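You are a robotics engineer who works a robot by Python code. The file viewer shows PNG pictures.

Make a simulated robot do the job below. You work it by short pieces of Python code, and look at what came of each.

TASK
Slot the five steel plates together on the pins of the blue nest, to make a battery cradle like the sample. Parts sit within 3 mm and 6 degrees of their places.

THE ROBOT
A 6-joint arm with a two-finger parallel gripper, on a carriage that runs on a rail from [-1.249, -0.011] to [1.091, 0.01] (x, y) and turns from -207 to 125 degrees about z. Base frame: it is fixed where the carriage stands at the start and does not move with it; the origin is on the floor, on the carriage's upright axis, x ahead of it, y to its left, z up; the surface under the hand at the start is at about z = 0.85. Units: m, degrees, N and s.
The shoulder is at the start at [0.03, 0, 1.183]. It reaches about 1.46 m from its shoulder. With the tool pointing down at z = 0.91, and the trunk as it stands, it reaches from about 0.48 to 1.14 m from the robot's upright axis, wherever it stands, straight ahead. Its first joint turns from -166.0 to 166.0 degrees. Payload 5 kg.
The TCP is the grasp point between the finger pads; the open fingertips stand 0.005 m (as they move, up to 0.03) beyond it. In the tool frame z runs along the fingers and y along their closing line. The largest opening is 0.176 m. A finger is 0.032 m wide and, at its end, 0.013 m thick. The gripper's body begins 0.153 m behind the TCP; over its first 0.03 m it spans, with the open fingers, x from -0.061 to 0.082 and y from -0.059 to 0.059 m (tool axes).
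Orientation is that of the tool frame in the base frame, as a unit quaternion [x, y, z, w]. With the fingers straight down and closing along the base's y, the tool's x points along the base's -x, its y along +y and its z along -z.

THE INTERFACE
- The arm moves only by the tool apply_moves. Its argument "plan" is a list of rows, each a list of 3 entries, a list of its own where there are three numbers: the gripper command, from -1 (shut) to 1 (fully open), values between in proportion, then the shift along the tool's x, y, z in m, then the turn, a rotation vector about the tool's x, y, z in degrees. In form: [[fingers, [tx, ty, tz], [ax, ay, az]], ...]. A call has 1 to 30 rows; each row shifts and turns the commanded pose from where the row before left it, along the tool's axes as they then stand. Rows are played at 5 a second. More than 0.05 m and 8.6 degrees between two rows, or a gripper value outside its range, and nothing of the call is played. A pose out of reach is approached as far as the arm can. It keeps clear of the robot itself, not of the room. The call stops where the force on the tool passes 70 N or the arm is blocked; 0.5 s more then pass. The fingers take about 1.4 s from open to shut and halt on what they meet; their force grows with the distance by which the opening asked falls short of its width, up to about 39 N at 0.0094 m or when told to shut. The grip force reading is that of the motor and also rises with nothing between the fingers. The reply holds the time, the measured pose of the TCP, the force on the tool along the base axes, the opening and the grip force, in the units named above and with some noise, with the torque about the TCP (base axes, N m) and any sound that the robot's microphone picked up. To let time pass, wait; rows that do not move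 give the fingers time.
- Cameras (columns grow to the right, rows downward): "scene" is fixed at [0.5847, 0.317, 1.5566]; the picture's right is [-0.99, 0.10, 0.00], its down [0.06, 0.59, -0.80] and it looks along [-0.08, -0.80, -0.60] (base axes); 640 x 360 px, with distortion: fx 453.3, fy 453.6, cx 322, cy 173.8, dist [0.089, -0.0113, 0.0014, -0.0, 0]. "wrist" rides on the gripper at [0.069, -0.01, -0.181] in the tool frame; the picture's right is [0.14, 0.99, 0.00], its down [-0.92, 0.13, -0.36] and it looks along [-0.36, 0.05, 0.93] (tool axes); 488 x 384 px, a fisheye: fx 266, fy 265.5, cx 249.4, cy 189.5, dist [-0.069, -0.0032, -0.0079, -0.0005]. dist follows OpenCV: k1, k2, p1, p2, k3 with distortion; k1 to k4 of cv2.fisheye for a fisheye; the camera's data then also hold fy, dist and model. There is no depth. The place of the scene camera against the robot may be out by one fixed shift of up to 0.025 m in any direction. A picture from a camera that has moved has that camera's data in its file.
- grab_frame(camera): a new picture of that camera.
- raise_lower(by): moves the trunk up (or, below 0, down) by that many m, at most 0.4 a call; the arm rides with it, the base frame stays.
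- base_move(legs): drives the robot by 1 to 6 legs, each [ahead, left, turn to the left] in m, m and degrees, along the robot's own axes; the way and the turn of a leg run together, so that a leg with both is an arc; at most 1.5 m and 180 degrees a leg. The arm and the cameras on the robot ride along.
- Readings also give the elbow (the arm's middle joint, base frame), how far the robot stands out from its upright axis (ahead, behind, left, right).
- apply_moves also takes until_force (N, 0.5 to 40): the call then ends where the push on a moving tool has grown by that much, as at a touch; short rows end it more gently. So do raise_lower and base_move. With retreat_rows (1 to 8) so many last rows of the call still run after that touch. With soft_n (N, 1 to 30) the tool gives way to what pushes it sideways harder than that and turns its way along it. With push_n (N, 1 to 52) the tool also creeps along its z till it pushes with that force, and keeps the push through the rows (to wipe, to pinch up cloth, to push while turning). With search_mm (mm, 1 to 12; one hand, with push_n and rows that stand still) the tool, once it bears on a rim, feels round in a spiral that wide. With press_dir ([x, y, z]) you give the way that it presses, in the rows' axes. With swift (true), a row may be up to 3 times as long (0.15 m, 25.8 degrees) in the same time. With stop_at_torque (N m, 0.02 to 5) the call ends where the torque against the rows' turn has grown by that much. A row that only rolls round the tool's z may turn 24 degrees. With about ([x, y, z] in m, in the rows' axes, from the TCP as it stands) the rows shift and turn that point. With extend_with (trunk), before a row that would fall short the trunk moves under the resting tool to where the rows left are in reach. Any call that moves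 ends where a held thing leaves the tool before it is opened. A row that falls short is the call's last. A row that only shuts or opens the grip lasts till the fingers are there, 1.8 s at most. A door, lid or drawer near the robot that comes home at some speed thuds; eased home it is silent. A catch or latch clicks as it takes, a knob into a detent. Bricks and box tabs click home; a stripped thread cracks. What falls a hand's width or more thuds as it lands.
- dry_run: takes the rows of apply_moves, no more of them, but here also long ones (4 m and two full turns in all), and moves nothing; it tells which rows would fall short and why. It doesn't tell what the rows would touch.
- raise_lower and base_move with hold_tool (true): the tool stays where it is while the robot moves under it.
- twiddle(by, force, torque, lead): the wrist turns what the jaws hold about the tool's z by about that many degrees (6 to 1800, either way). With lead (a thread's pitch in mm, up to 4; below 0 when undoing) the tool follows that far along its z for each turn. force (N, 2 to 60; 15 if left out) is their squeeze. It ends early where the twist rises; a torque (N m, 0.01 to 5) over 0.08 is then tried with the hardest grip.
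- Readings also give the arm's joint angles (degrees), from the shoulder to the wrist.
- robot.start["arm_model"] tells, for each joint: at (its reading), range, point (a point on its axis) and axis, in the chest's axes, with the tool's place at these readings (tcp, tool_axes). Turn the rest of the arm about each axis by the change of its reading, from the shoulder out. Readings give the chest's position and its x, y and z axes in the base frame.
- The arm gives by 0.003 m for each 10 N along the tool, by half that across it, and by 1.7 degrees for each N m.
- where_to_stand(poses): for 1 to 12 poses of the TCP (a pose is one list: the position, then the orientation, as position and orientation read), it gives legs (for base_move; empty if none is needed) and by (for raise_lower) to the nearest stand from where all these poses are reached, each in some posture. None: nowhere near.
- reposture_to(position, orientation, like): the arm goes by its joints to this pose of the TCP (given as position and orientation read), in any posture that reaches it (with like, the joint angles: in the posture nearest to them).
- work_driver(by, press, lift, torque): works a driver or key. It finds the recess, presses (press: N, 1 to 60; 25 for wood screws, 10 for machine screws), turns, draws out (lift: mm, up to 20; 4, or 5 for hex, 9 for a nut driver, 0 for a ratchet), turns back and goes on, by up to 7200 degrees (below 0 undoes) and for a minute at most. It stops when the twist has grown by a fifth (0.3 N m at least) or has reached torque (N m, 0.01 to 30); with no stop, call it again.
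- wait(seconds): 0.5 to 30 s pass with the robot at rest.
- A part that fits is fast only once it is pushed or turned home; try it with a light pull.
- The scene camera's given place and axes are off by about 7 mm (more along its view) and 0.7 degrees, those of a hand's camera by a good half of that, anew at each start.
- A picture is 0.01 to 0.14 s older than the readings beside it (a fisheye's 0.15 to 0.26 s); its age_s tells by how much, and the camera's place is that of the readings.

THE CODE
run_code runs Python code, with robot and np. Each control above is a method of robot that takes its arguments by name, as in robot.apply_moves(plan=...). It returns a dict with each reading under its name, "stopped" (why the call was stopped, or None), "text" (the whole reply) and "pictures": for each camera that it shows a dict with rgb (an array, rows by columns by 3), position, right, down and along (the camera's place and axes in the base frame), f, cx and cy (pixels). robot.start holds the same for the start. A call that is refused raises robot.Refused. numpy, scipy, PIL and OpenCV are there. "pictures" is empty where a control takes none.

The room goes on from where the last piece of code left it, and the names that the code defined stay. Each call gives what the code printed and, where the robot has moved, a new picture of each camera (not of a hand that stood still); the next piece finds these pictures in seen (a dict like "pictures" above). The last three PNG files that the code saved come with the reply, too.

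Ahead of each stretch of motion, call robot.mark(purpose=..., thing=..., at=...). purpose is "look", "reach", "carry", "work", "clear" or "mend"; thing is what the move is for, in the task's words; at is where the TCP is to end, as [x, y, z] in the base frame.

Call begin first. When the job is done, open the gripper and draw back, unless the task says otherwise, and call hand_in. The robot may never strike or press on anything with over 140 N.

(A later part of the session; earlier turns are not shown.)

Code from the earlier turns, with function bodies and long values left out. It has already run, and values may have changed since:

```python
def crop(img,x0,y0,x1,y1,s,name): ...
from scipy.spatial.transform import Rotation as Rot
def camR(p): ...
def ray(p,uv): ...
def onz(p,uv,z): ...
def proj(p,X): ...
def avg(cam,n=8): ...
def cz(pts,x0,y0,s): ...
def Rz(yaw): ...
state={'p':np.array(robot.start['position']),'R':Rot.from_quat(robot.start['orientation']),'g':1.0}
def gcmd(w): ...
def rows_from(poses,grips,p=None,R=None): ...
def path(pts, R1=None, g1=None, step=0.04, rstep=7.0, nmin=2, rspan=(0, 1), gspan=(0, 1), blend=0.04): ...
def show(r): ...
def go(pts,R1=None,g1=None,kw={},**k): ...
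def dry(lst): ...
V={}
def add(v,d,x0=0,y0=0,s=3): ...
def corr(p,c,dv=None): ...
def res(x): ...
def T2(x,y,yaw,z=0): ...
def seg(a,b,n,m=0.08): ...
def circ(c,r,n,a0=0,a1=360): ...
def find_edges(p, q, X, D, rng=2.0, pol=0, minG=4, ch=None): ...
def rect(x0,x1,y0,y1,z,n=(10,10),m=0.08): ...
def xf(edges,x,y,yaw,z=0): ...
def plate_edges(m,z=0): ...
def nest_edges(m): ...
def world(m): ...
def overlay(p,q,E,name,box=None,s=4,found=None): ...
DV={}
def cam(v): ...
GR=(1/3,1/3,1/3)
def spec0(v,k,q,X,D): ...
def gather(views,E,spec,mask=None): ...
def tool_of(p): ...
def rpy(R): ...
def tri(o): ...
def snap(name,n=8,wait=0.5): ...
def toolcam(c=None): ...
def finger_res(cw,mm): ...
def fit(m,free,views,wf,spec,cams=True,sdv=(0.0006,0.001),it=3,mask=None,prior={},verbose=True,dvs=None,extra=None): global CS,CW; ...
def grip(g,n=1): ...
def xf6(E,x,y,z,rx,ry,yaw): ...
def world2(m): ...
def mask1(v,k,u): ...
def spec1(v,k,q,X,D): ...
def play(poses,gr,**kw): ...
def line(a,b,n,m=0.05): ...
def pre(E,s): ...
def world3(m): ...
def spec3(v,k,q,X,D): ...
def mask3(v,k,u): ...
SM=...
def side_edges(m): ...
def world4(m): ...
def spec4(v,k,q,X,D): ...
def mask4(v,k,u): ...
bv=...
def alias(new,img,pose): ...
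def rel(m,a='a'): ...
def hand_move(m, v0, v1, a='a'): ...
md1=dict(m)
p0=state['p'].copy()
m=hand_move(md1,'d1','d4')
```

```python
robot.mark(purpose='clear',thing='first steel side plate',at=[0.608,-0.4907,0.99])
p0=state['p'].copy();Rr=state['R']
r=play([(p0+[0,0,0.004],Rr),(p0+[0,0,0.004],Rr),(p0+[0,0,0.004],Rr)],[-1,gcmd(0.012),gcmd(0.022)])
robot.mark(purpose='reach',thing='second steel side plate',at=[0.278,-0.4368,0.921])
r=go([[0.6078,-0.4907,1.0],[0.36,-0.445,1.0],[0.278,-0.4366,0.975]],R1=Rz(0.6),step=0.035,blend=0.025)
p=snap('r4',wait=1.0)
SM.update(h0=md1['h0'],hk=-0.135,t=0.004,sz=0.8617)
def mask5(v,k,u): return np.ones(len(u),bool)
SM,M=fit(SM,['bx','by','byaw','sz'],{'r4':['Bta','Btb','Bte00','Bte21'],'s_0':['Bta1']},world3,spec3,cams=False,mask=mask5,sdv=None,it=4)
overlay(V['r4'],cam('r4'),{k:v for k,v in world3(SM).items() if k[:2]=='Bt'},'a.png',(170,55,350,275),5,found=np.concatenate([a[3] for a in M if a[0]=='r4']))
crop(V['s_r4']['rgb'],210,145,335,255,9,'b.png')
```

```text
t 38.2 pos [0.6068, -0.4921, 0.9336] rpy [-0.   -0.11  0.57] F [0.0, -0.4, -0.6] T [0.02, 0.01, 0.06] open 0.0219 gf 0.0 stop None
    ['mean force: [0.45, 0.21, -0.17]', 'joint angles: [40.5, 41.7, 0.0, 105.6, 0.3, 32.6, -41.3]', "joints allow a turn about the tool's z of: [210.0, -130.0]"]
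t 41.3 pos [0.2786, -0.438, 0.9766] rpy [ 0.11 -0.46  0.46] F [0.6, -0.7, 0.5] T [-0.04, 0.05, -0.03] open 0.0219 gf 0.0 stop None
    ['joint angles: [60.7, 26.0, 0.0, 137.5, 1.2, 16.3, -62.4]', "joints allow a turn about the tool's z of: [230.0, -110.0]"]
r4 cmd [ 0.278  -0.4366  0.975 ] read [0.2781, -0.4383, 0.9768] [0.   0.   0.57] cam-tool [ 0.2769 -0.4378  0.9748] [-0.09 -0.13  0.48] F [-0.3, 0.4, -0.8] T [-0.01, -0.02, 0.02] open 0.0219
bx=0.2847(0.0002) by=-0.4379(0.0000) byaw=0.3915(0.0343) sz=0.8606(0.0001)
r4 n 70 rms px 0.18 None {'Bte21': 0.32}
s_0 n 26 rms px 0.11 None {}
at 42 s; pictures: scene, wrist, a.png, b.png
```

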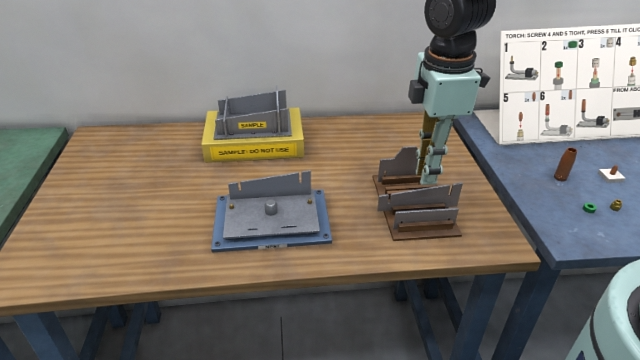

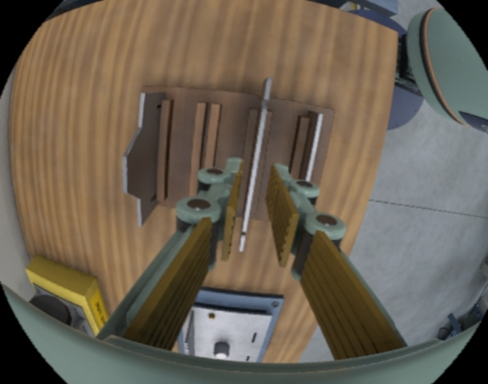

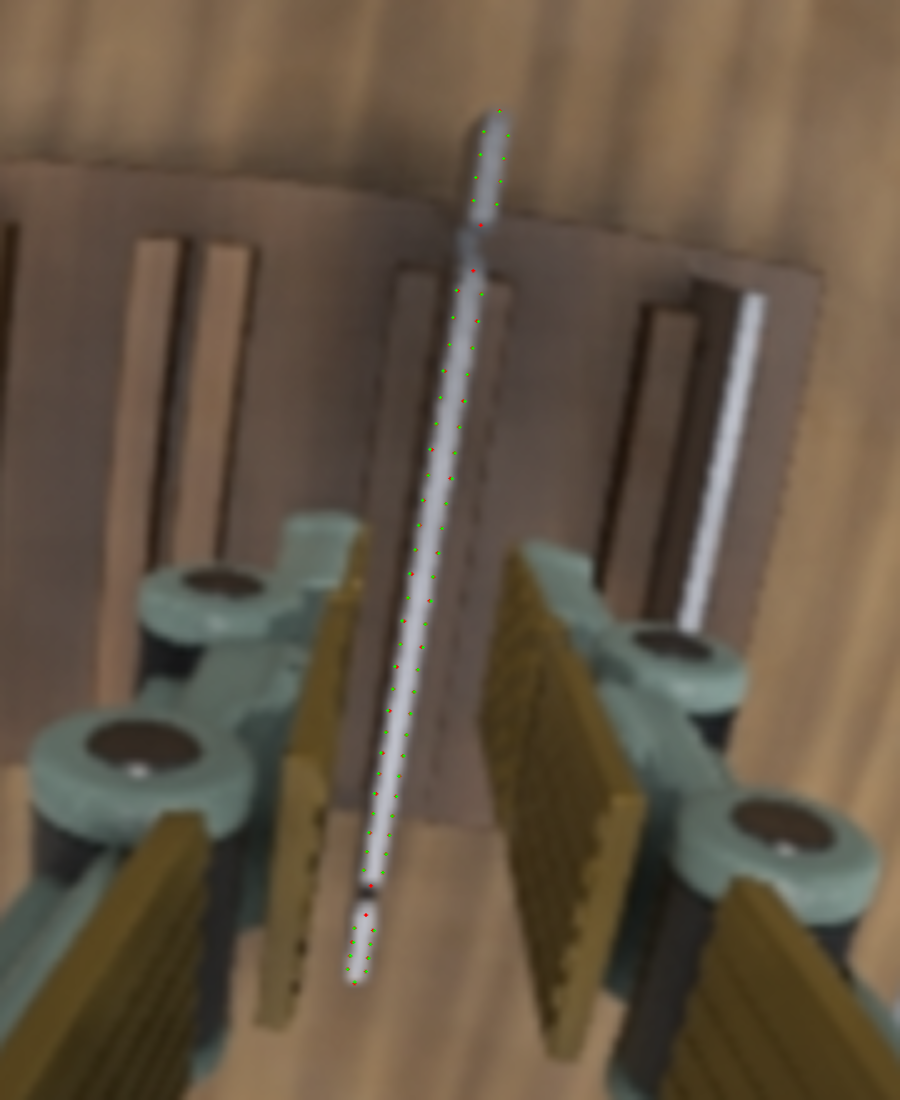

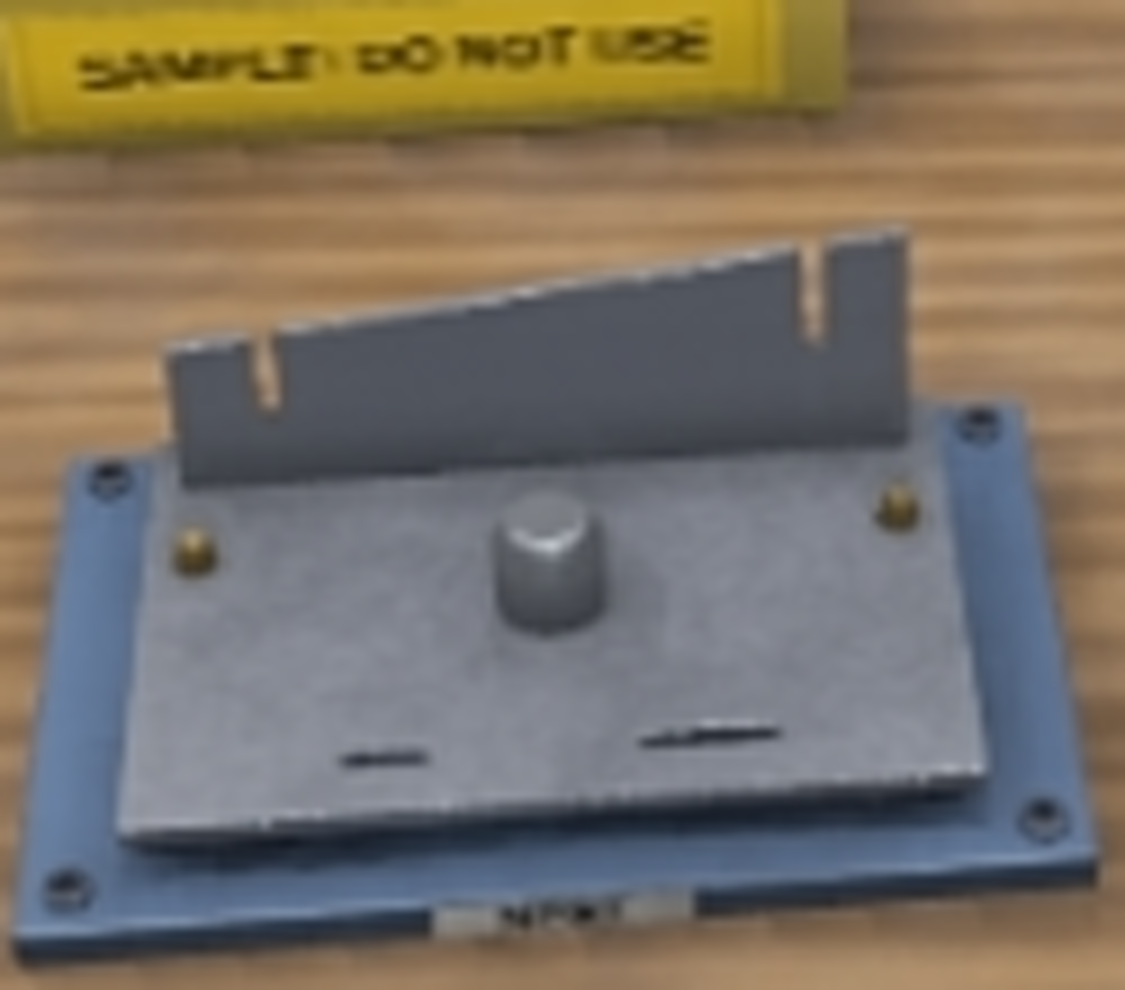

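```python
r=go([[0.2782,-0.4373,0.921]],R1=Rz(0.52),g1=gcmd(0.016),step=0.02)
r=grip(-1)
p=snap('r5')
crop(p['rgb'],160,20,360,320,4,'b.png')
```

```text
t 43.9 pos [0.278, -0.4376, 0.922] rpy [0.23 0.23 0.57] F [0.3, -0.1, 0.5] T [-0.04, 0.01, 0.03] open 0.0161 gf 0.0 stop None
    ['joint angles: [60.6, 31.9, 0.0, 138.4, -0.1, 10.1, -61.0]', "joints allow a turn about the tool's z of: [230.0, -110.0]"]
t 44.5 pos [0.2781, -0.4374, 0.9221] rpy [0.23 0.23 0.57] F [0.2, 0.5, 0.5] T [-0.03, 0.01, -0.02] open 0.0039 gf 34.7 stop None
    ['mean force: [-0.01, 0.17, -0.01]', 'joint angles: [60.5, 31.8, 0.0, 138.4, -0.2, 10.1, -60.9]', "joints allow a turn about the tool's z of: [230.0, -110.0]"]
r5 cmd [ 0.2782 -0.4373  0.921 ] read [0.2781, -0.4374, 0.9221] [0.23 0.23 0.57] cam-tool [ 0.2779 -0.4364  0.9219] [0.15 0.1  0.49] F [-0.9, -0.4, 0.0] T [-0.03, 0.06, -0.01] open 0.0039
at 45 s; pictures: scene, wrist, b.png
```

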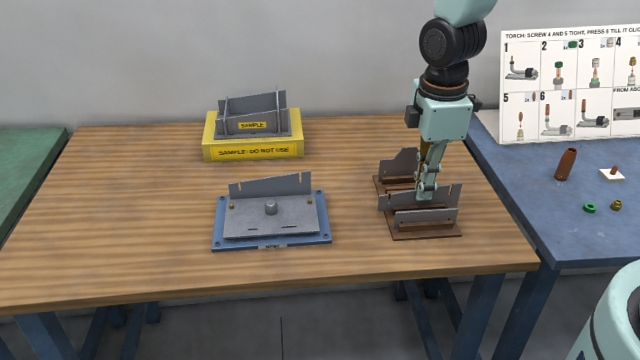

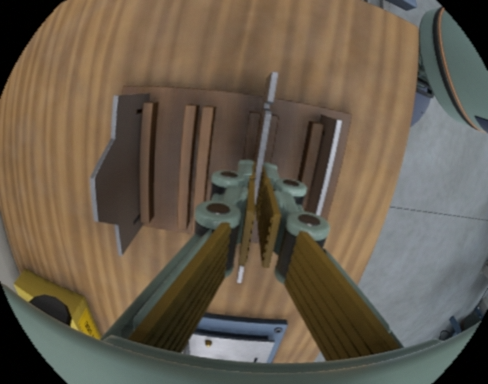

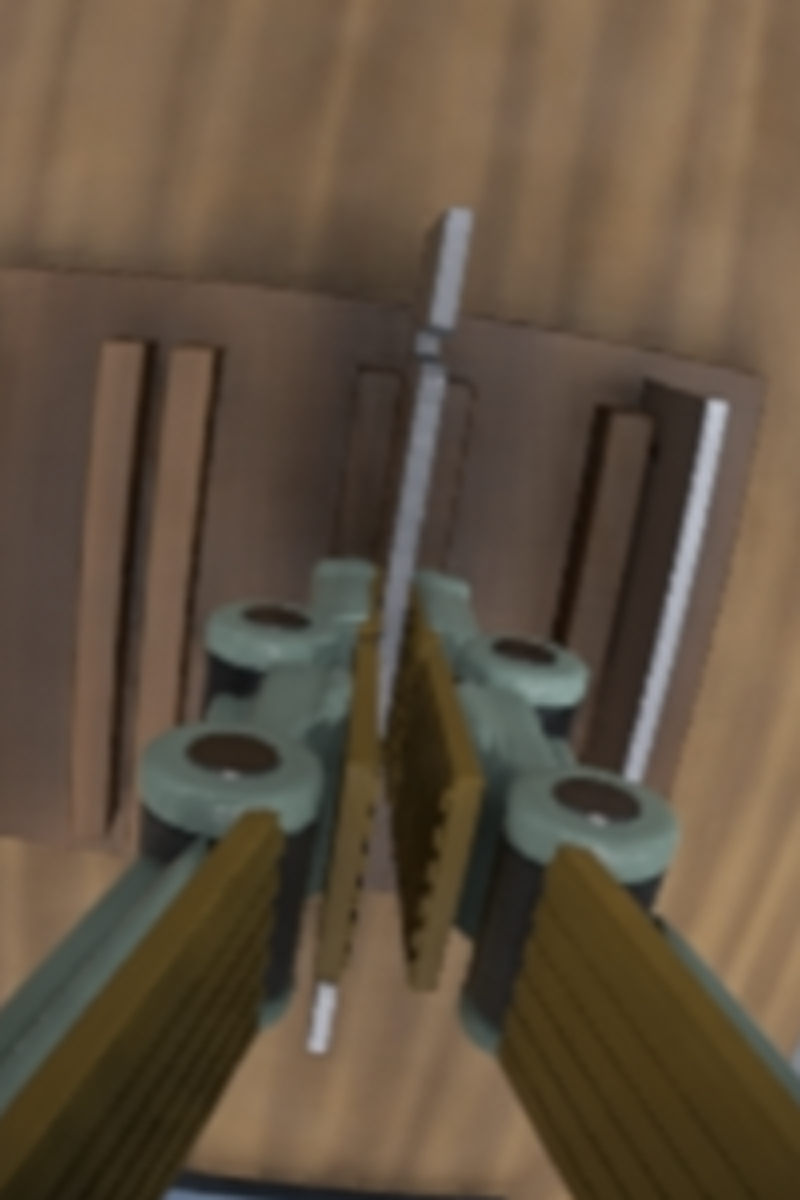

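```python
robot.mark(purpose='carry',thing='second steel side plate into the near slots of the base plate',at=[0.608,-0.3866,0.934])
r=go([[0.2782,-0.4373,0.987],[0.46,-0.405,0.985],[0.595,-0.3868,0.972],[0.608,-0.3866,0.948]],R1=Rz(0.5),step=0.028,blend=0.025)
p=snap('e1',wait=1.0)
m0=dict(m)
DV['e1']=DV['d4'].copy()
m=hand_move(md1,'d1','e1');m['az']-=0.0017
overlay(V['e1'],cam('e1'),world4(m),'a.png',(125,25,325,290),4)
overlay(V['s_e1'],cam('s_e1'),{k:v for k,v in world4(m).items() if k[:3] in('Aeb','Abb','Ata')},'b.png',(210,145,335,255),9)
```

```text
t 48.7 pos [0.6078, -0.3869, 0.9494] rpy [0.   0.   0.57] F [0.7, 0.4, -2.8] T [0.01, -0.04, 0.0] open 0.0039 gf 34.7 stop None
    ['joint angles: [33.9, 37.4, 0.0, 113.9, -0.1, 28.7, -34.4]', "joints allow a turn about the tool's z of: [200.0, -130.0]"]
e1 cmd [ 0.608  -0.3866  0.948 ] read [0.6076, -0.3869, 0.9495] [0.12 0.11 0.46] cam-tool [ 0.6064 -0.3855  0.9478] [-0.    0.1   0.49] F [-0.1, -0.9, -3.1] T [0.01, 0.01, 0.01] open 0.0039
at 50 s; pictures: scene, wrist, a.png, b.png
```

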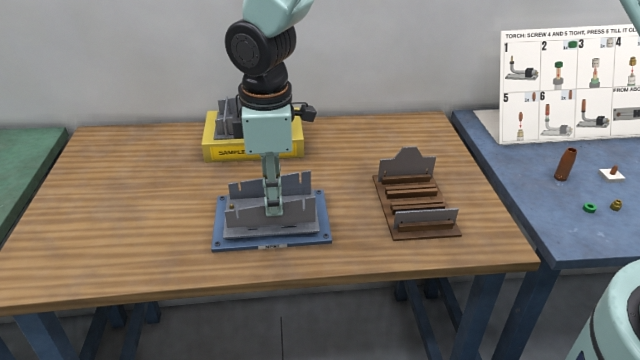

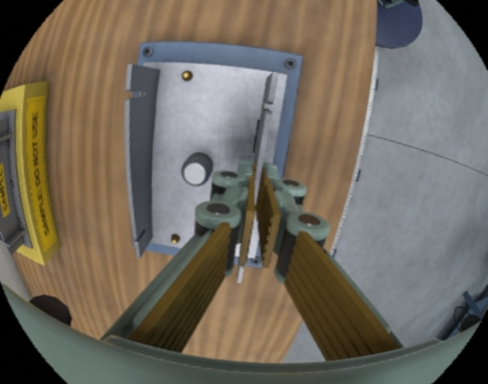

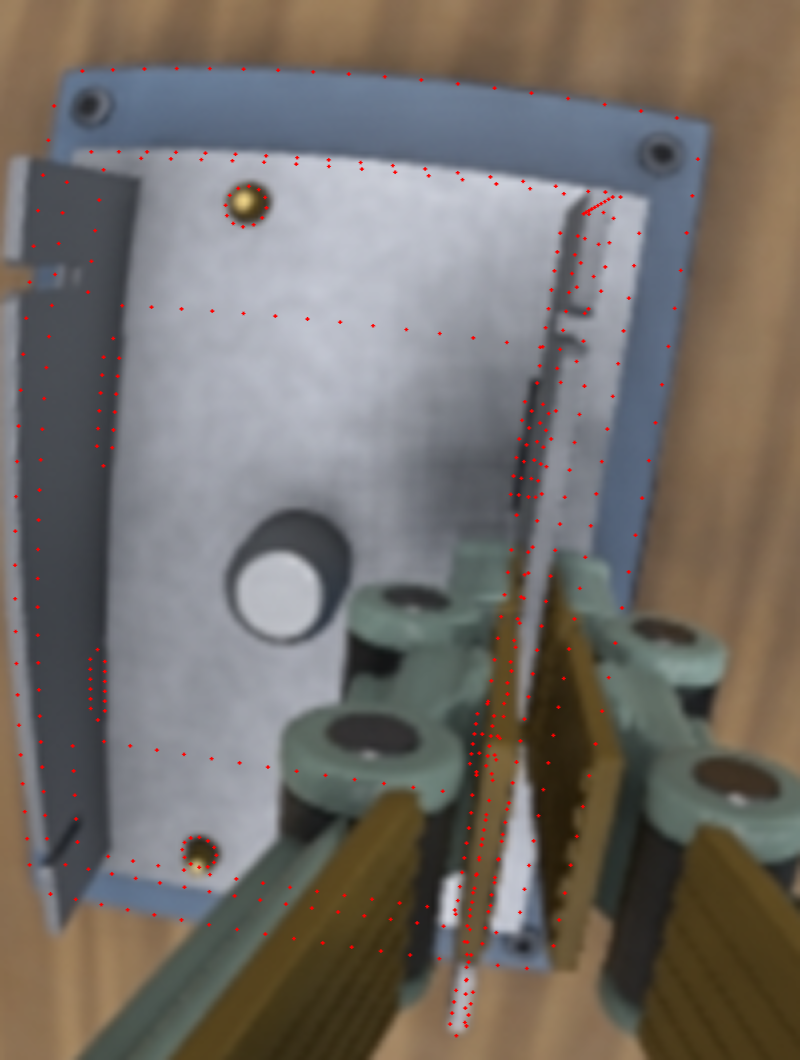

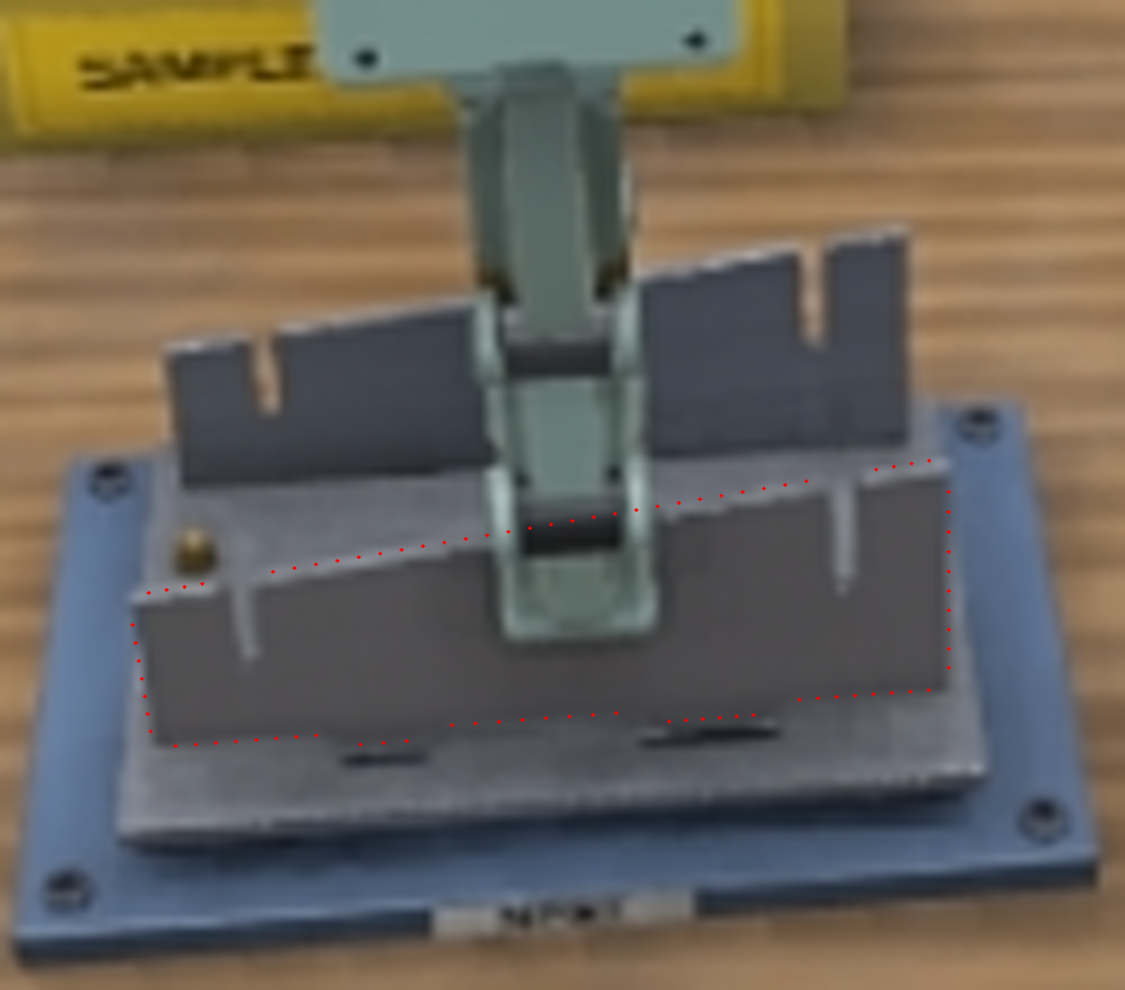

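```python
def mask6(v,k,u):
    x,y=u.T
    if v.startswith('s_'): return ~((x>262)&(x<285)&(y<216))
    if k[0]=='A': return (y<157)|(y>268)
    if k=='po3': return (x>146)&((x<263)|(x>280))
    if k in('po2','no2'): return y<160
    if k in('po1','no1'): return (x>153)&(x<176)
    if k.startswith('sp'): return y>0
    return y<158
def spec6(v,k,q,X,D):
    if v.startswith('s_') and k[0]=='A':
        if k[1:3]=='bb': return dict(pol=1,ch=(0,0,1),minG=4,rng=1.5)
        if k[1:3]=='eb': return dict(pol=1,ch=(0,0,1),minG=4,rng=1.5)
        if k[1:3]=='tb': return dict(pol=-1,ch=(0,0,1),minG=4,rng=1.5) and dict(pol=-1,ch=(0,0,1),minG=4,rng=1.5)
    return spec4(v,k,q,X,D)
ev={'e1':['po1','po2','po3','no1','no2','no3','sp0_0']}
_,M1=fit(m,[],ev,world4,spec6,cams=False,mask=mask6,sdv=(0.001,0.002),it=3)
m=hand_move(md1,'d1','e1');m['az']-=0.0017;m['ax']-=0.001
alias('e1x','r5','e1')
hv={'e1':['Aba0','Ata','Atb2','Ate21'],'e1x':['Ata','Atb','Ate00','Ate21'],'s_e1':['Abb0','Abb2','Abb4','Aeb','Atb1']}
m,M=fit(m,['ax','ay','az','arx','ary','ayaw'],hv,world4,spec6,cams=False,mask=mask6,sdv=None,it=3,prior={'arx':(0,0.3)})
print('tabs in base frame (mm)',rel(m)([[-0.036,0,-0.004],[0.04,0,-0.004],[0,0,0]])*1000)
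t,R=tool_of(V['e1']);print('plate in tool',R.inv().apply(np.array([m['ax'],m['ay'],m['az']])-t-DV['e1'][:3]))
me1=dict(m)
overlay(V['e1'],cam('e1'),{k:v for k,v in world4(m).items() if k[:3] in('Aba','Ata','Atb','sp0','po2','po3')},'a.png',(240,65,300,170),11,found=np.concatenate([a[3] for a in M+M1 if a[0]=='e1']))
overlay(V['s_e1'],cam('s_e1'),{k:v for k,v in world4(m).items() if k[:3] in('Aeb','Abb','Atb')},'b.png',(215,185,325,245),13,found=np.concatenate([a[3] for a in M if a[0]=='s_e1']))
```

```text
e1 n 68 rms px 0.49 [-0.0008  0.0007 -0.0006 -0.004  -0.0007  0.0009] {'sp0_0': -0.53, 'no2': -1.08}
ax=0.6130(0.0001) ay=-0.3858(0.0001) az=0.8880(0.0001) arx=0.2041(0.0772) ary=0.1514(0.1125) ayaw=0.5044(0.0270)
e1 n 27 rms px 0.24 [-0.0008  0.0007 -0.0006 -0.004  -0.0007  0.0009] {'Ate21': 0.63}
e1x n 30 rms px 0.30 [-0.0008  0.0007 -0.0006 -0.004  -0.0007  0.0009] {'Ata0': -0.35, 'Ate00': 0.96, 'Ate21': 0.6}
s_e1 n 52 rms px 0.21 None {'Abb2': -0.35}
tabs in base frame (mm) [[-37.064   52.8135   9.2217]
 [ 38.9356  52.9661   9.0209]
 [ -1.0536  52.8716  13.1266]]
plate in tool [-0.0075 -0.001   0.0591]
at 50 s; pictures: a.png, b.png
```

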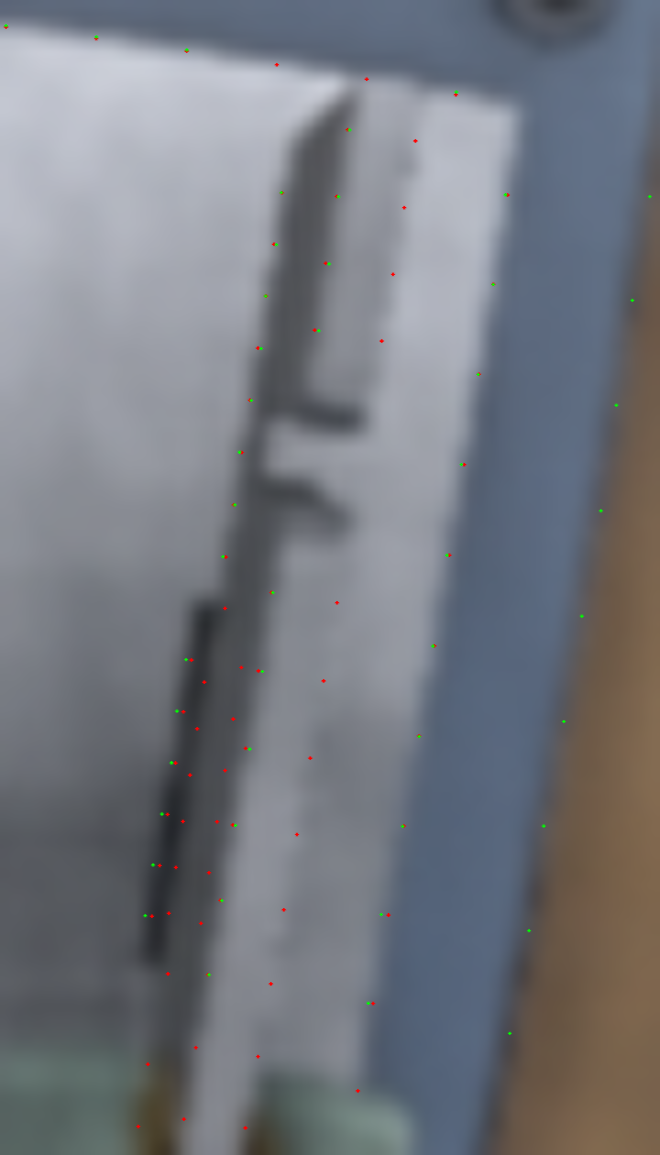

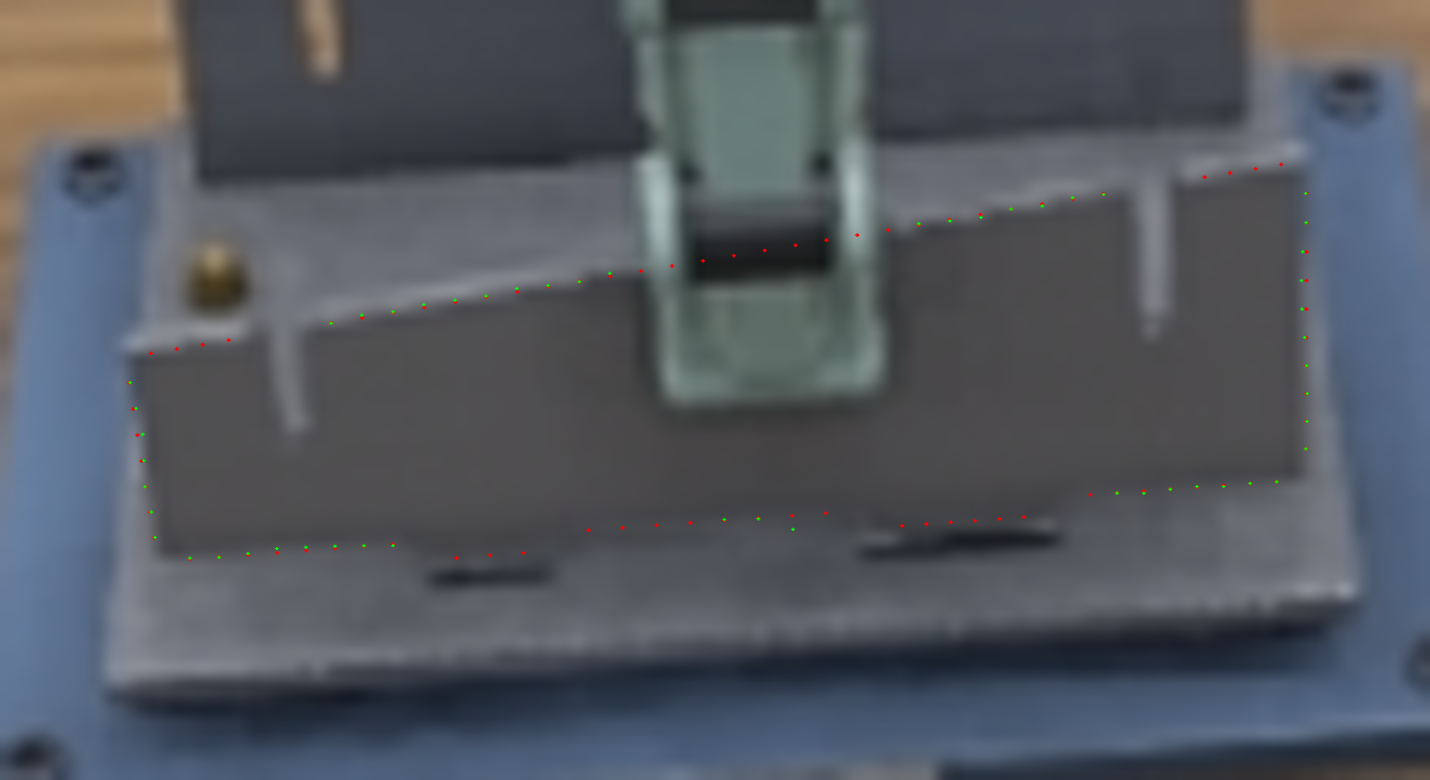

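```python
def world5(m):
    E=world4(m)
    E['kt']=circ((m['px'],m['py'],m['pz']+0.0237),0.0103,20)
    E.update(pre(xf6(side_edges(m),*T2(m['px'],m['py'],m['pyaw'])([0,-0.052,m['pz']+0.0005]),0,0,m['pyaw']),'F'));return E
def spec7(v,k,q,X,D):
    if k=='kt': return None
    if k.startswith('Fbb'): return dict(pol=1,ch=GR,minG=6,rng=2)
    return spec6(v,k,q,X,D)
def mask7(v,k,u): return np.ones(len(u),bool) if k[0]=='F' else mask6(v,k,u)
ev={'e1':['po1','po2','po3','no1','no3','sp0_0','Fbb0','Fbb2','Fbb4']}
old=dict(me1);V['e1o']=dict(V['e1']);DV['e1o']=DV['e1'].copy()
_,M1=fit(m,[],ev,world5,spec7,cams=False,mask=mask7,sdv=(0.001,0.002),it=3)
m=hand_move(old,'e1o','e1');alias('e1x','r5','e1')
m,M=fit(m,['ax','ay','az','arx','ary','ayaw'],hv,world4,spec6,cams=False,mask=mask6,sdv=None,it=3,prior={'arx':(0,0.3)})
print('tabs in base frame (mm)',rel(m)([[-0.036,0,-0.004],[0.04,0,-0.004],[0,0,0]])*1000)
me1=dict(m)
```

```text
e1 n 81 rms px 0.17 [-0.0007 -0.     -0.     -0.0001 -0.001  -0.0017] {'sp0_0': -0.36}
ax=0.6131(0.0001) ay=-0.3857(0.0001) az=0.8880(0.0001) arx=0.3842(0.0774) ary=0.1716(0.1046) ayaw=0.3762(0.0273)
e1 n 27 rms px 0.20 [-0.0007 -0.     -0.     -0.0001 -0.001  -0.0017] {}
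e1x n 30 rms px 0.28 [-0.0007 -0.     -0.     -0.0001 -0.001  -0.0017] {'Ata0': -0.37, 'Ate00': 0.91}
s_e1 n 53 rms px 0.28 None {'Abb2': -0.59}
tabs in base frame (mm) [[-36.9676  52.9205   9.1955]
 [ 39.032   52.903    8.9678]
 [ -0.9558  52.8853  13.0875]]
at 50 s; pictures: none, as the robot has not moved
```

```python
p0=state['p'].copy()
r=go([p0+[0.0008,-0.0011,-0.0055]],step=0.003)
p=snap('e2')
def chk(v,prev):
    global m
    DV[v]=DV[prev].copy()
    fit(m,[],{v:ev['e1']},world5,spec7,cams=False,mask=mask7,sdv=(0.001,0.002),it=3)
    m=hand_move(me1,'e1',v)
    print('tabs in base frame (mm)',rel(m)([[-0.036,0,-0.004],[0.04,0,-0.004],[0,0,0]])*1000,m['arx'],m['ary'],m['ayaw'])
    overlay(V[v],cam(v),{k:e for k,e in world4(m).items() if k[:3] in('Aba','Ata','Atb','sp0','po2','po3')},'a.png',(240,65,300,170),11)
    overlay(V['s_'+v],cam('s_'+v),{k:e for k,e in world4(m).items() if k[:3] in('Aeb','Abb','Atb')},'b.png',(215,185,325,245),13)
chk('e2','e1')
```

```text
t 50.5 pos [0.6082, -0.3893, 0.9434] rpy [0.   0.34 0.46] F [-0.3, -0.6, -3.4] T [0.0, 0.04, -0.01] open 0.0039 gf 35.2 stop None
    ['joint angles: [33.9, 37.9, 0.0, 113.6, -0.1, 28.7, -34.3]', "joints allow a turn about the tool's z of: [200.0, -130.0]"]
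e2 cmd [ 0.6088 -0.3877  0.9425] read [0.608, -0.3892, 0.9438] [0.   0.23 0.46] cam-tool [ 0.6085 -0.3871  0.9421] [0.04 0.04 0.51] F [0.1, -0.4, -2.4] T [0.0, 0.04, -0.01] open 0.0039

e2 n 78 rms px 0.15 [-0.0003  0.      0.0011 -0.0002  0.0005 -0.0011] {'sp0_0': -0.47}
tabs in base frame (mm) [[-34.8031  51.4672   4.4522]
 [ 41.1964  51.5139   4.19  ]
 [  1.2105  51.4601   8.3279]] 0.418769561362946 0.1977161957629392 0.42460443014131943
at 51 s; pictures: scene, wrist, a.png, b.png
```

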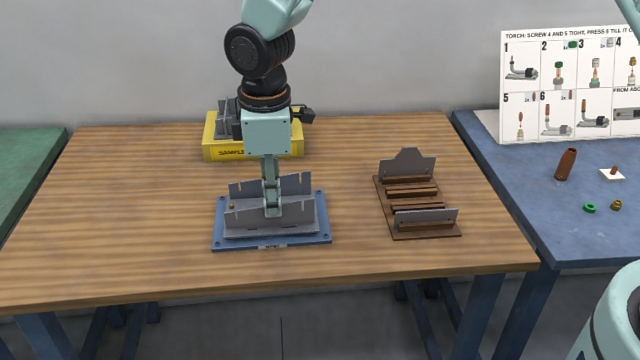

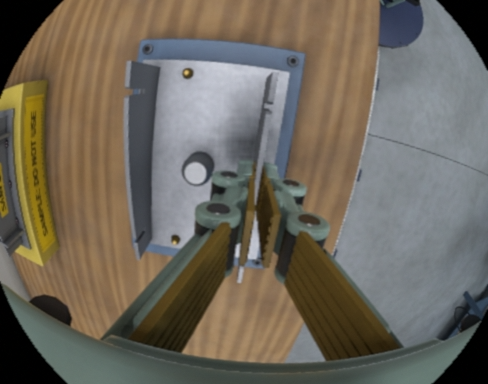

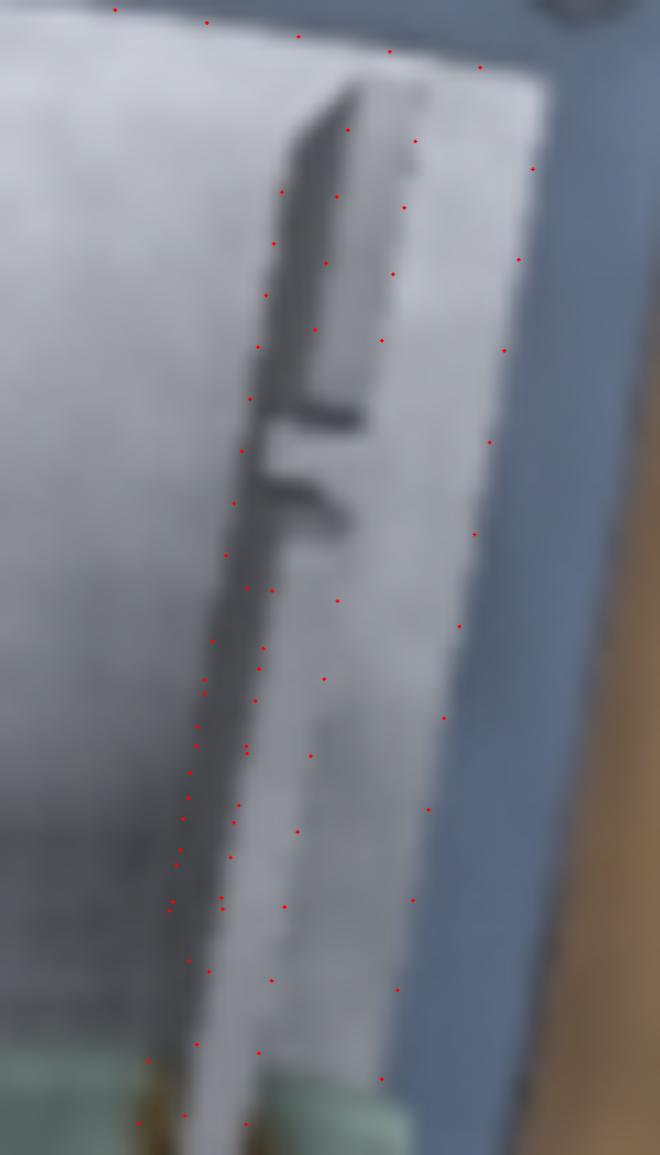

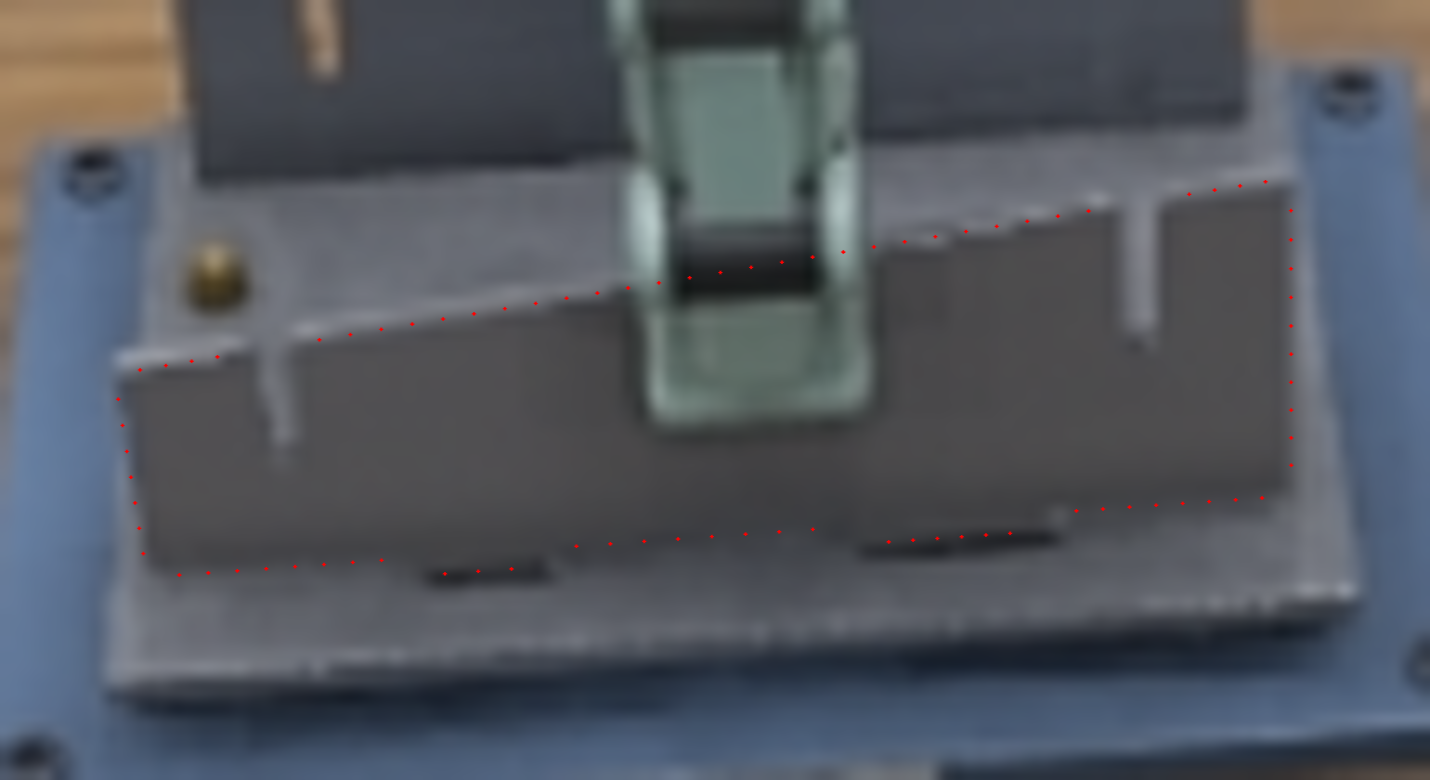

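```python
p0=state['p'].copy()
r=go([p0+[-0.0008,0.0004,-0.0015],p0+[-0.0008,0.0004,-0.012]],step=0.002,blend=0.0005,kw=dict(until_force=8))
p=snap('e3');chk('e3','e2')
```

```text
t 53.1 pos [0.6071, -0.3888, 0.9374] rpy [0.   0.23 0.46] F [-0.1, 0.9, -3.0] T [0.01, -0.08, -0.02] open 0.0039 gf 34.9 stop stopped in row 8: the force on the tool changed by as much as was asked; the commanded pose now lies on the row's line, as far along as the tool got
    ['joint angles: [33.9, 38.3, 0.0, 113.9, 0.0, 27.9, -34.4]', "joints allow a turn about the tool's z of: [200.0, -130.0]", "stopped in row 8: the force on the tool changed by as much as was asked; the commanded pose now lies on the row's line, as far along as the tool got"]
e3 cmd [ 0.608  -0.3873  0.9374] read [0.607, -0.3888, 0.9374] [0.   0.23 0.46] cam-tool [ 0.6075 -0.3868  0.9359] [-0.01  0.05  0.54] F [0.8, -0.5, -3.1] T [-0.02, 0.0, -0.01] open 0.0039

e3 n 75 rms px 0.15 [-0.0007  0.0003  0.0007 -0.0001  0.0011 -0.0009] {'sp0_0': -0.41}
tabs in base frame (mm) [[-36.2521  51.9501  -2.0616]
 [ 39.7471  52.0628  -2.387 ]
 [ -0.2353  51.9773   1.7841]] 0.3750239887984767 0.24532731224788257 0.47436617644906065
at 54 s; pictures: scene, wrist, a.png, b.png
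```

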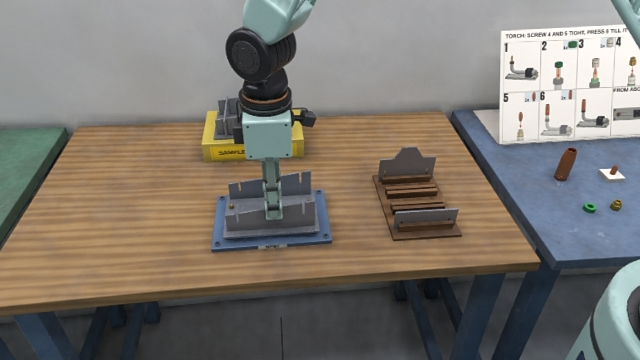

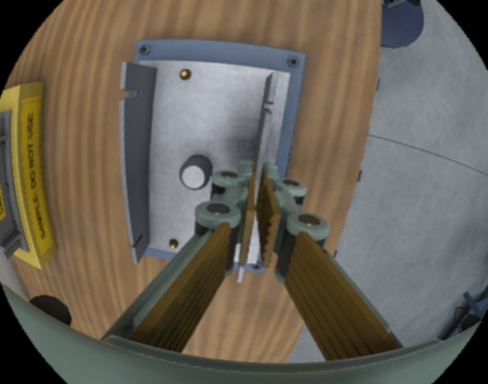

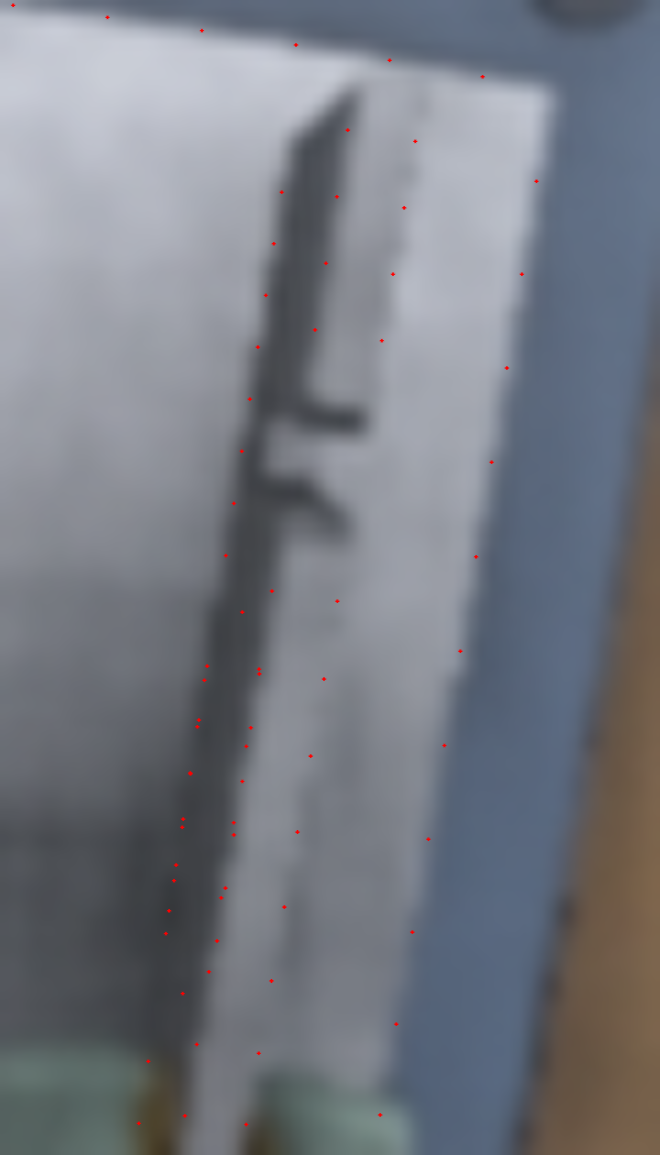

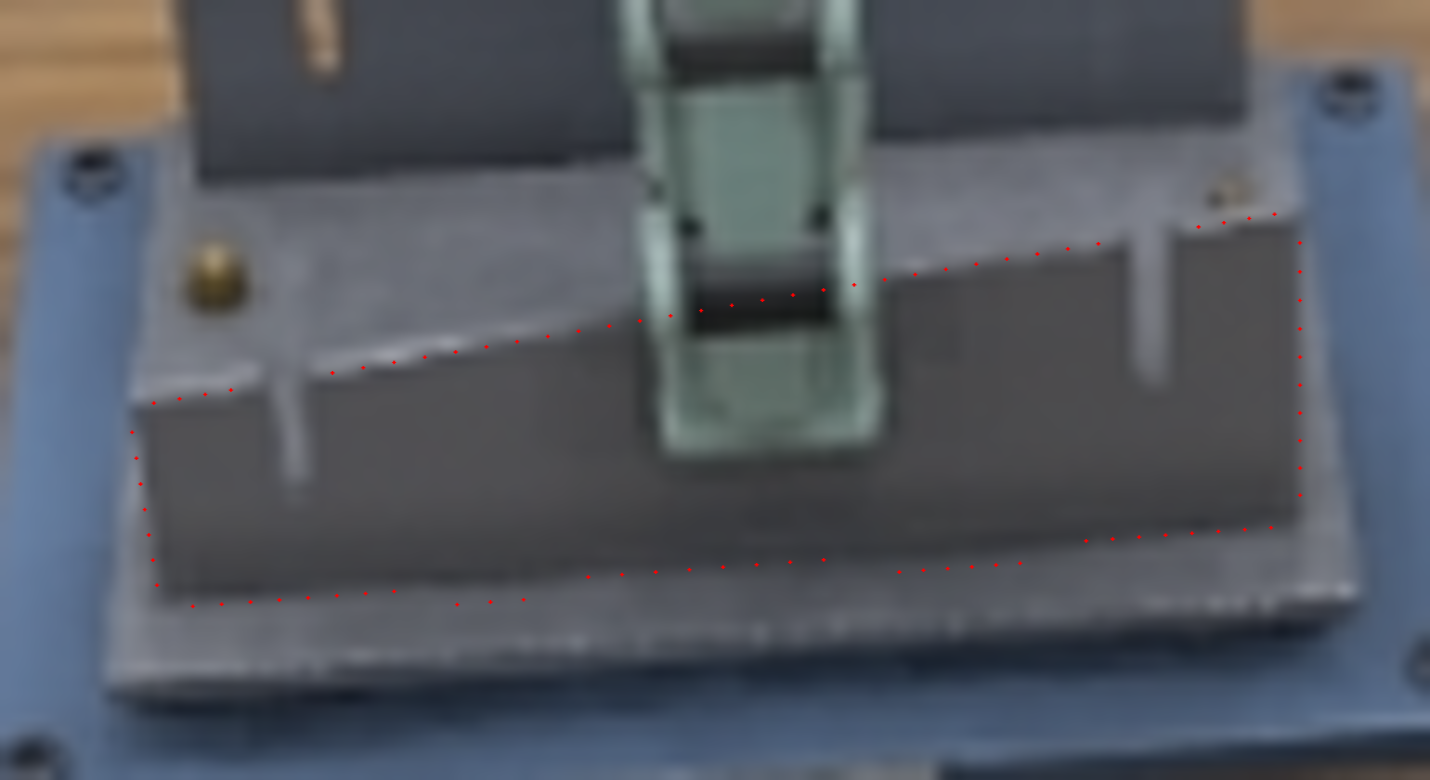

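```python
robot.mark(purpose='work',thing='second steel side plate, pressed home',at=[0.608,-0.3873,0.935])
p0=state['p'].copy()
r=go([p0+[0,0,-0.006]],step=0.002)
p=snap('e4');chk('e4','e3')
```

```text
t 54.8 pos [0.6073, -0.3888, 0.9373] rpy [0.   0.23 0.46] F [-0.8, 1.5, 12.6] T [0.04, -0.18, 0.01] open 0.0039 gf 34.9 stop None
    ['joint angles: [33.9, 38.4, 0.0, 113.9, 0.0, 27.9, -34.4]', "joints allow a turn about the tool's z of: [200.0, -130.0]"]
e4 cmd [ 0.608  -0.3873  0.9314] read [0.6073, -0.3888, 0.9373] [-0.11  0.23  0.46] cam-tool [ 0.6078 -0.3869  0.9359] [-0.04  0.07  0.47] F [-0.9, 0.9, 11.8] T [0.03, -0.25, 0.06] open 0.0039

e4 n 75 rms px 0.16 [-0.0012  0.0002  0.0003 -0.0001 -0.0005 -0.001 ] {'sp0_0': -0.56}
tabs in base frame (mm) [[-36.1708  51.7996  -2.4109]
 [ 39.8289  51.8098  -2.6338]
 [ -0.1592  51.7808   1.4834]] 0.3388708463925934 0.16805833953438498 0.39702022479433163
at 55 s; pictures: scene, wrist, a.png, b.png
```

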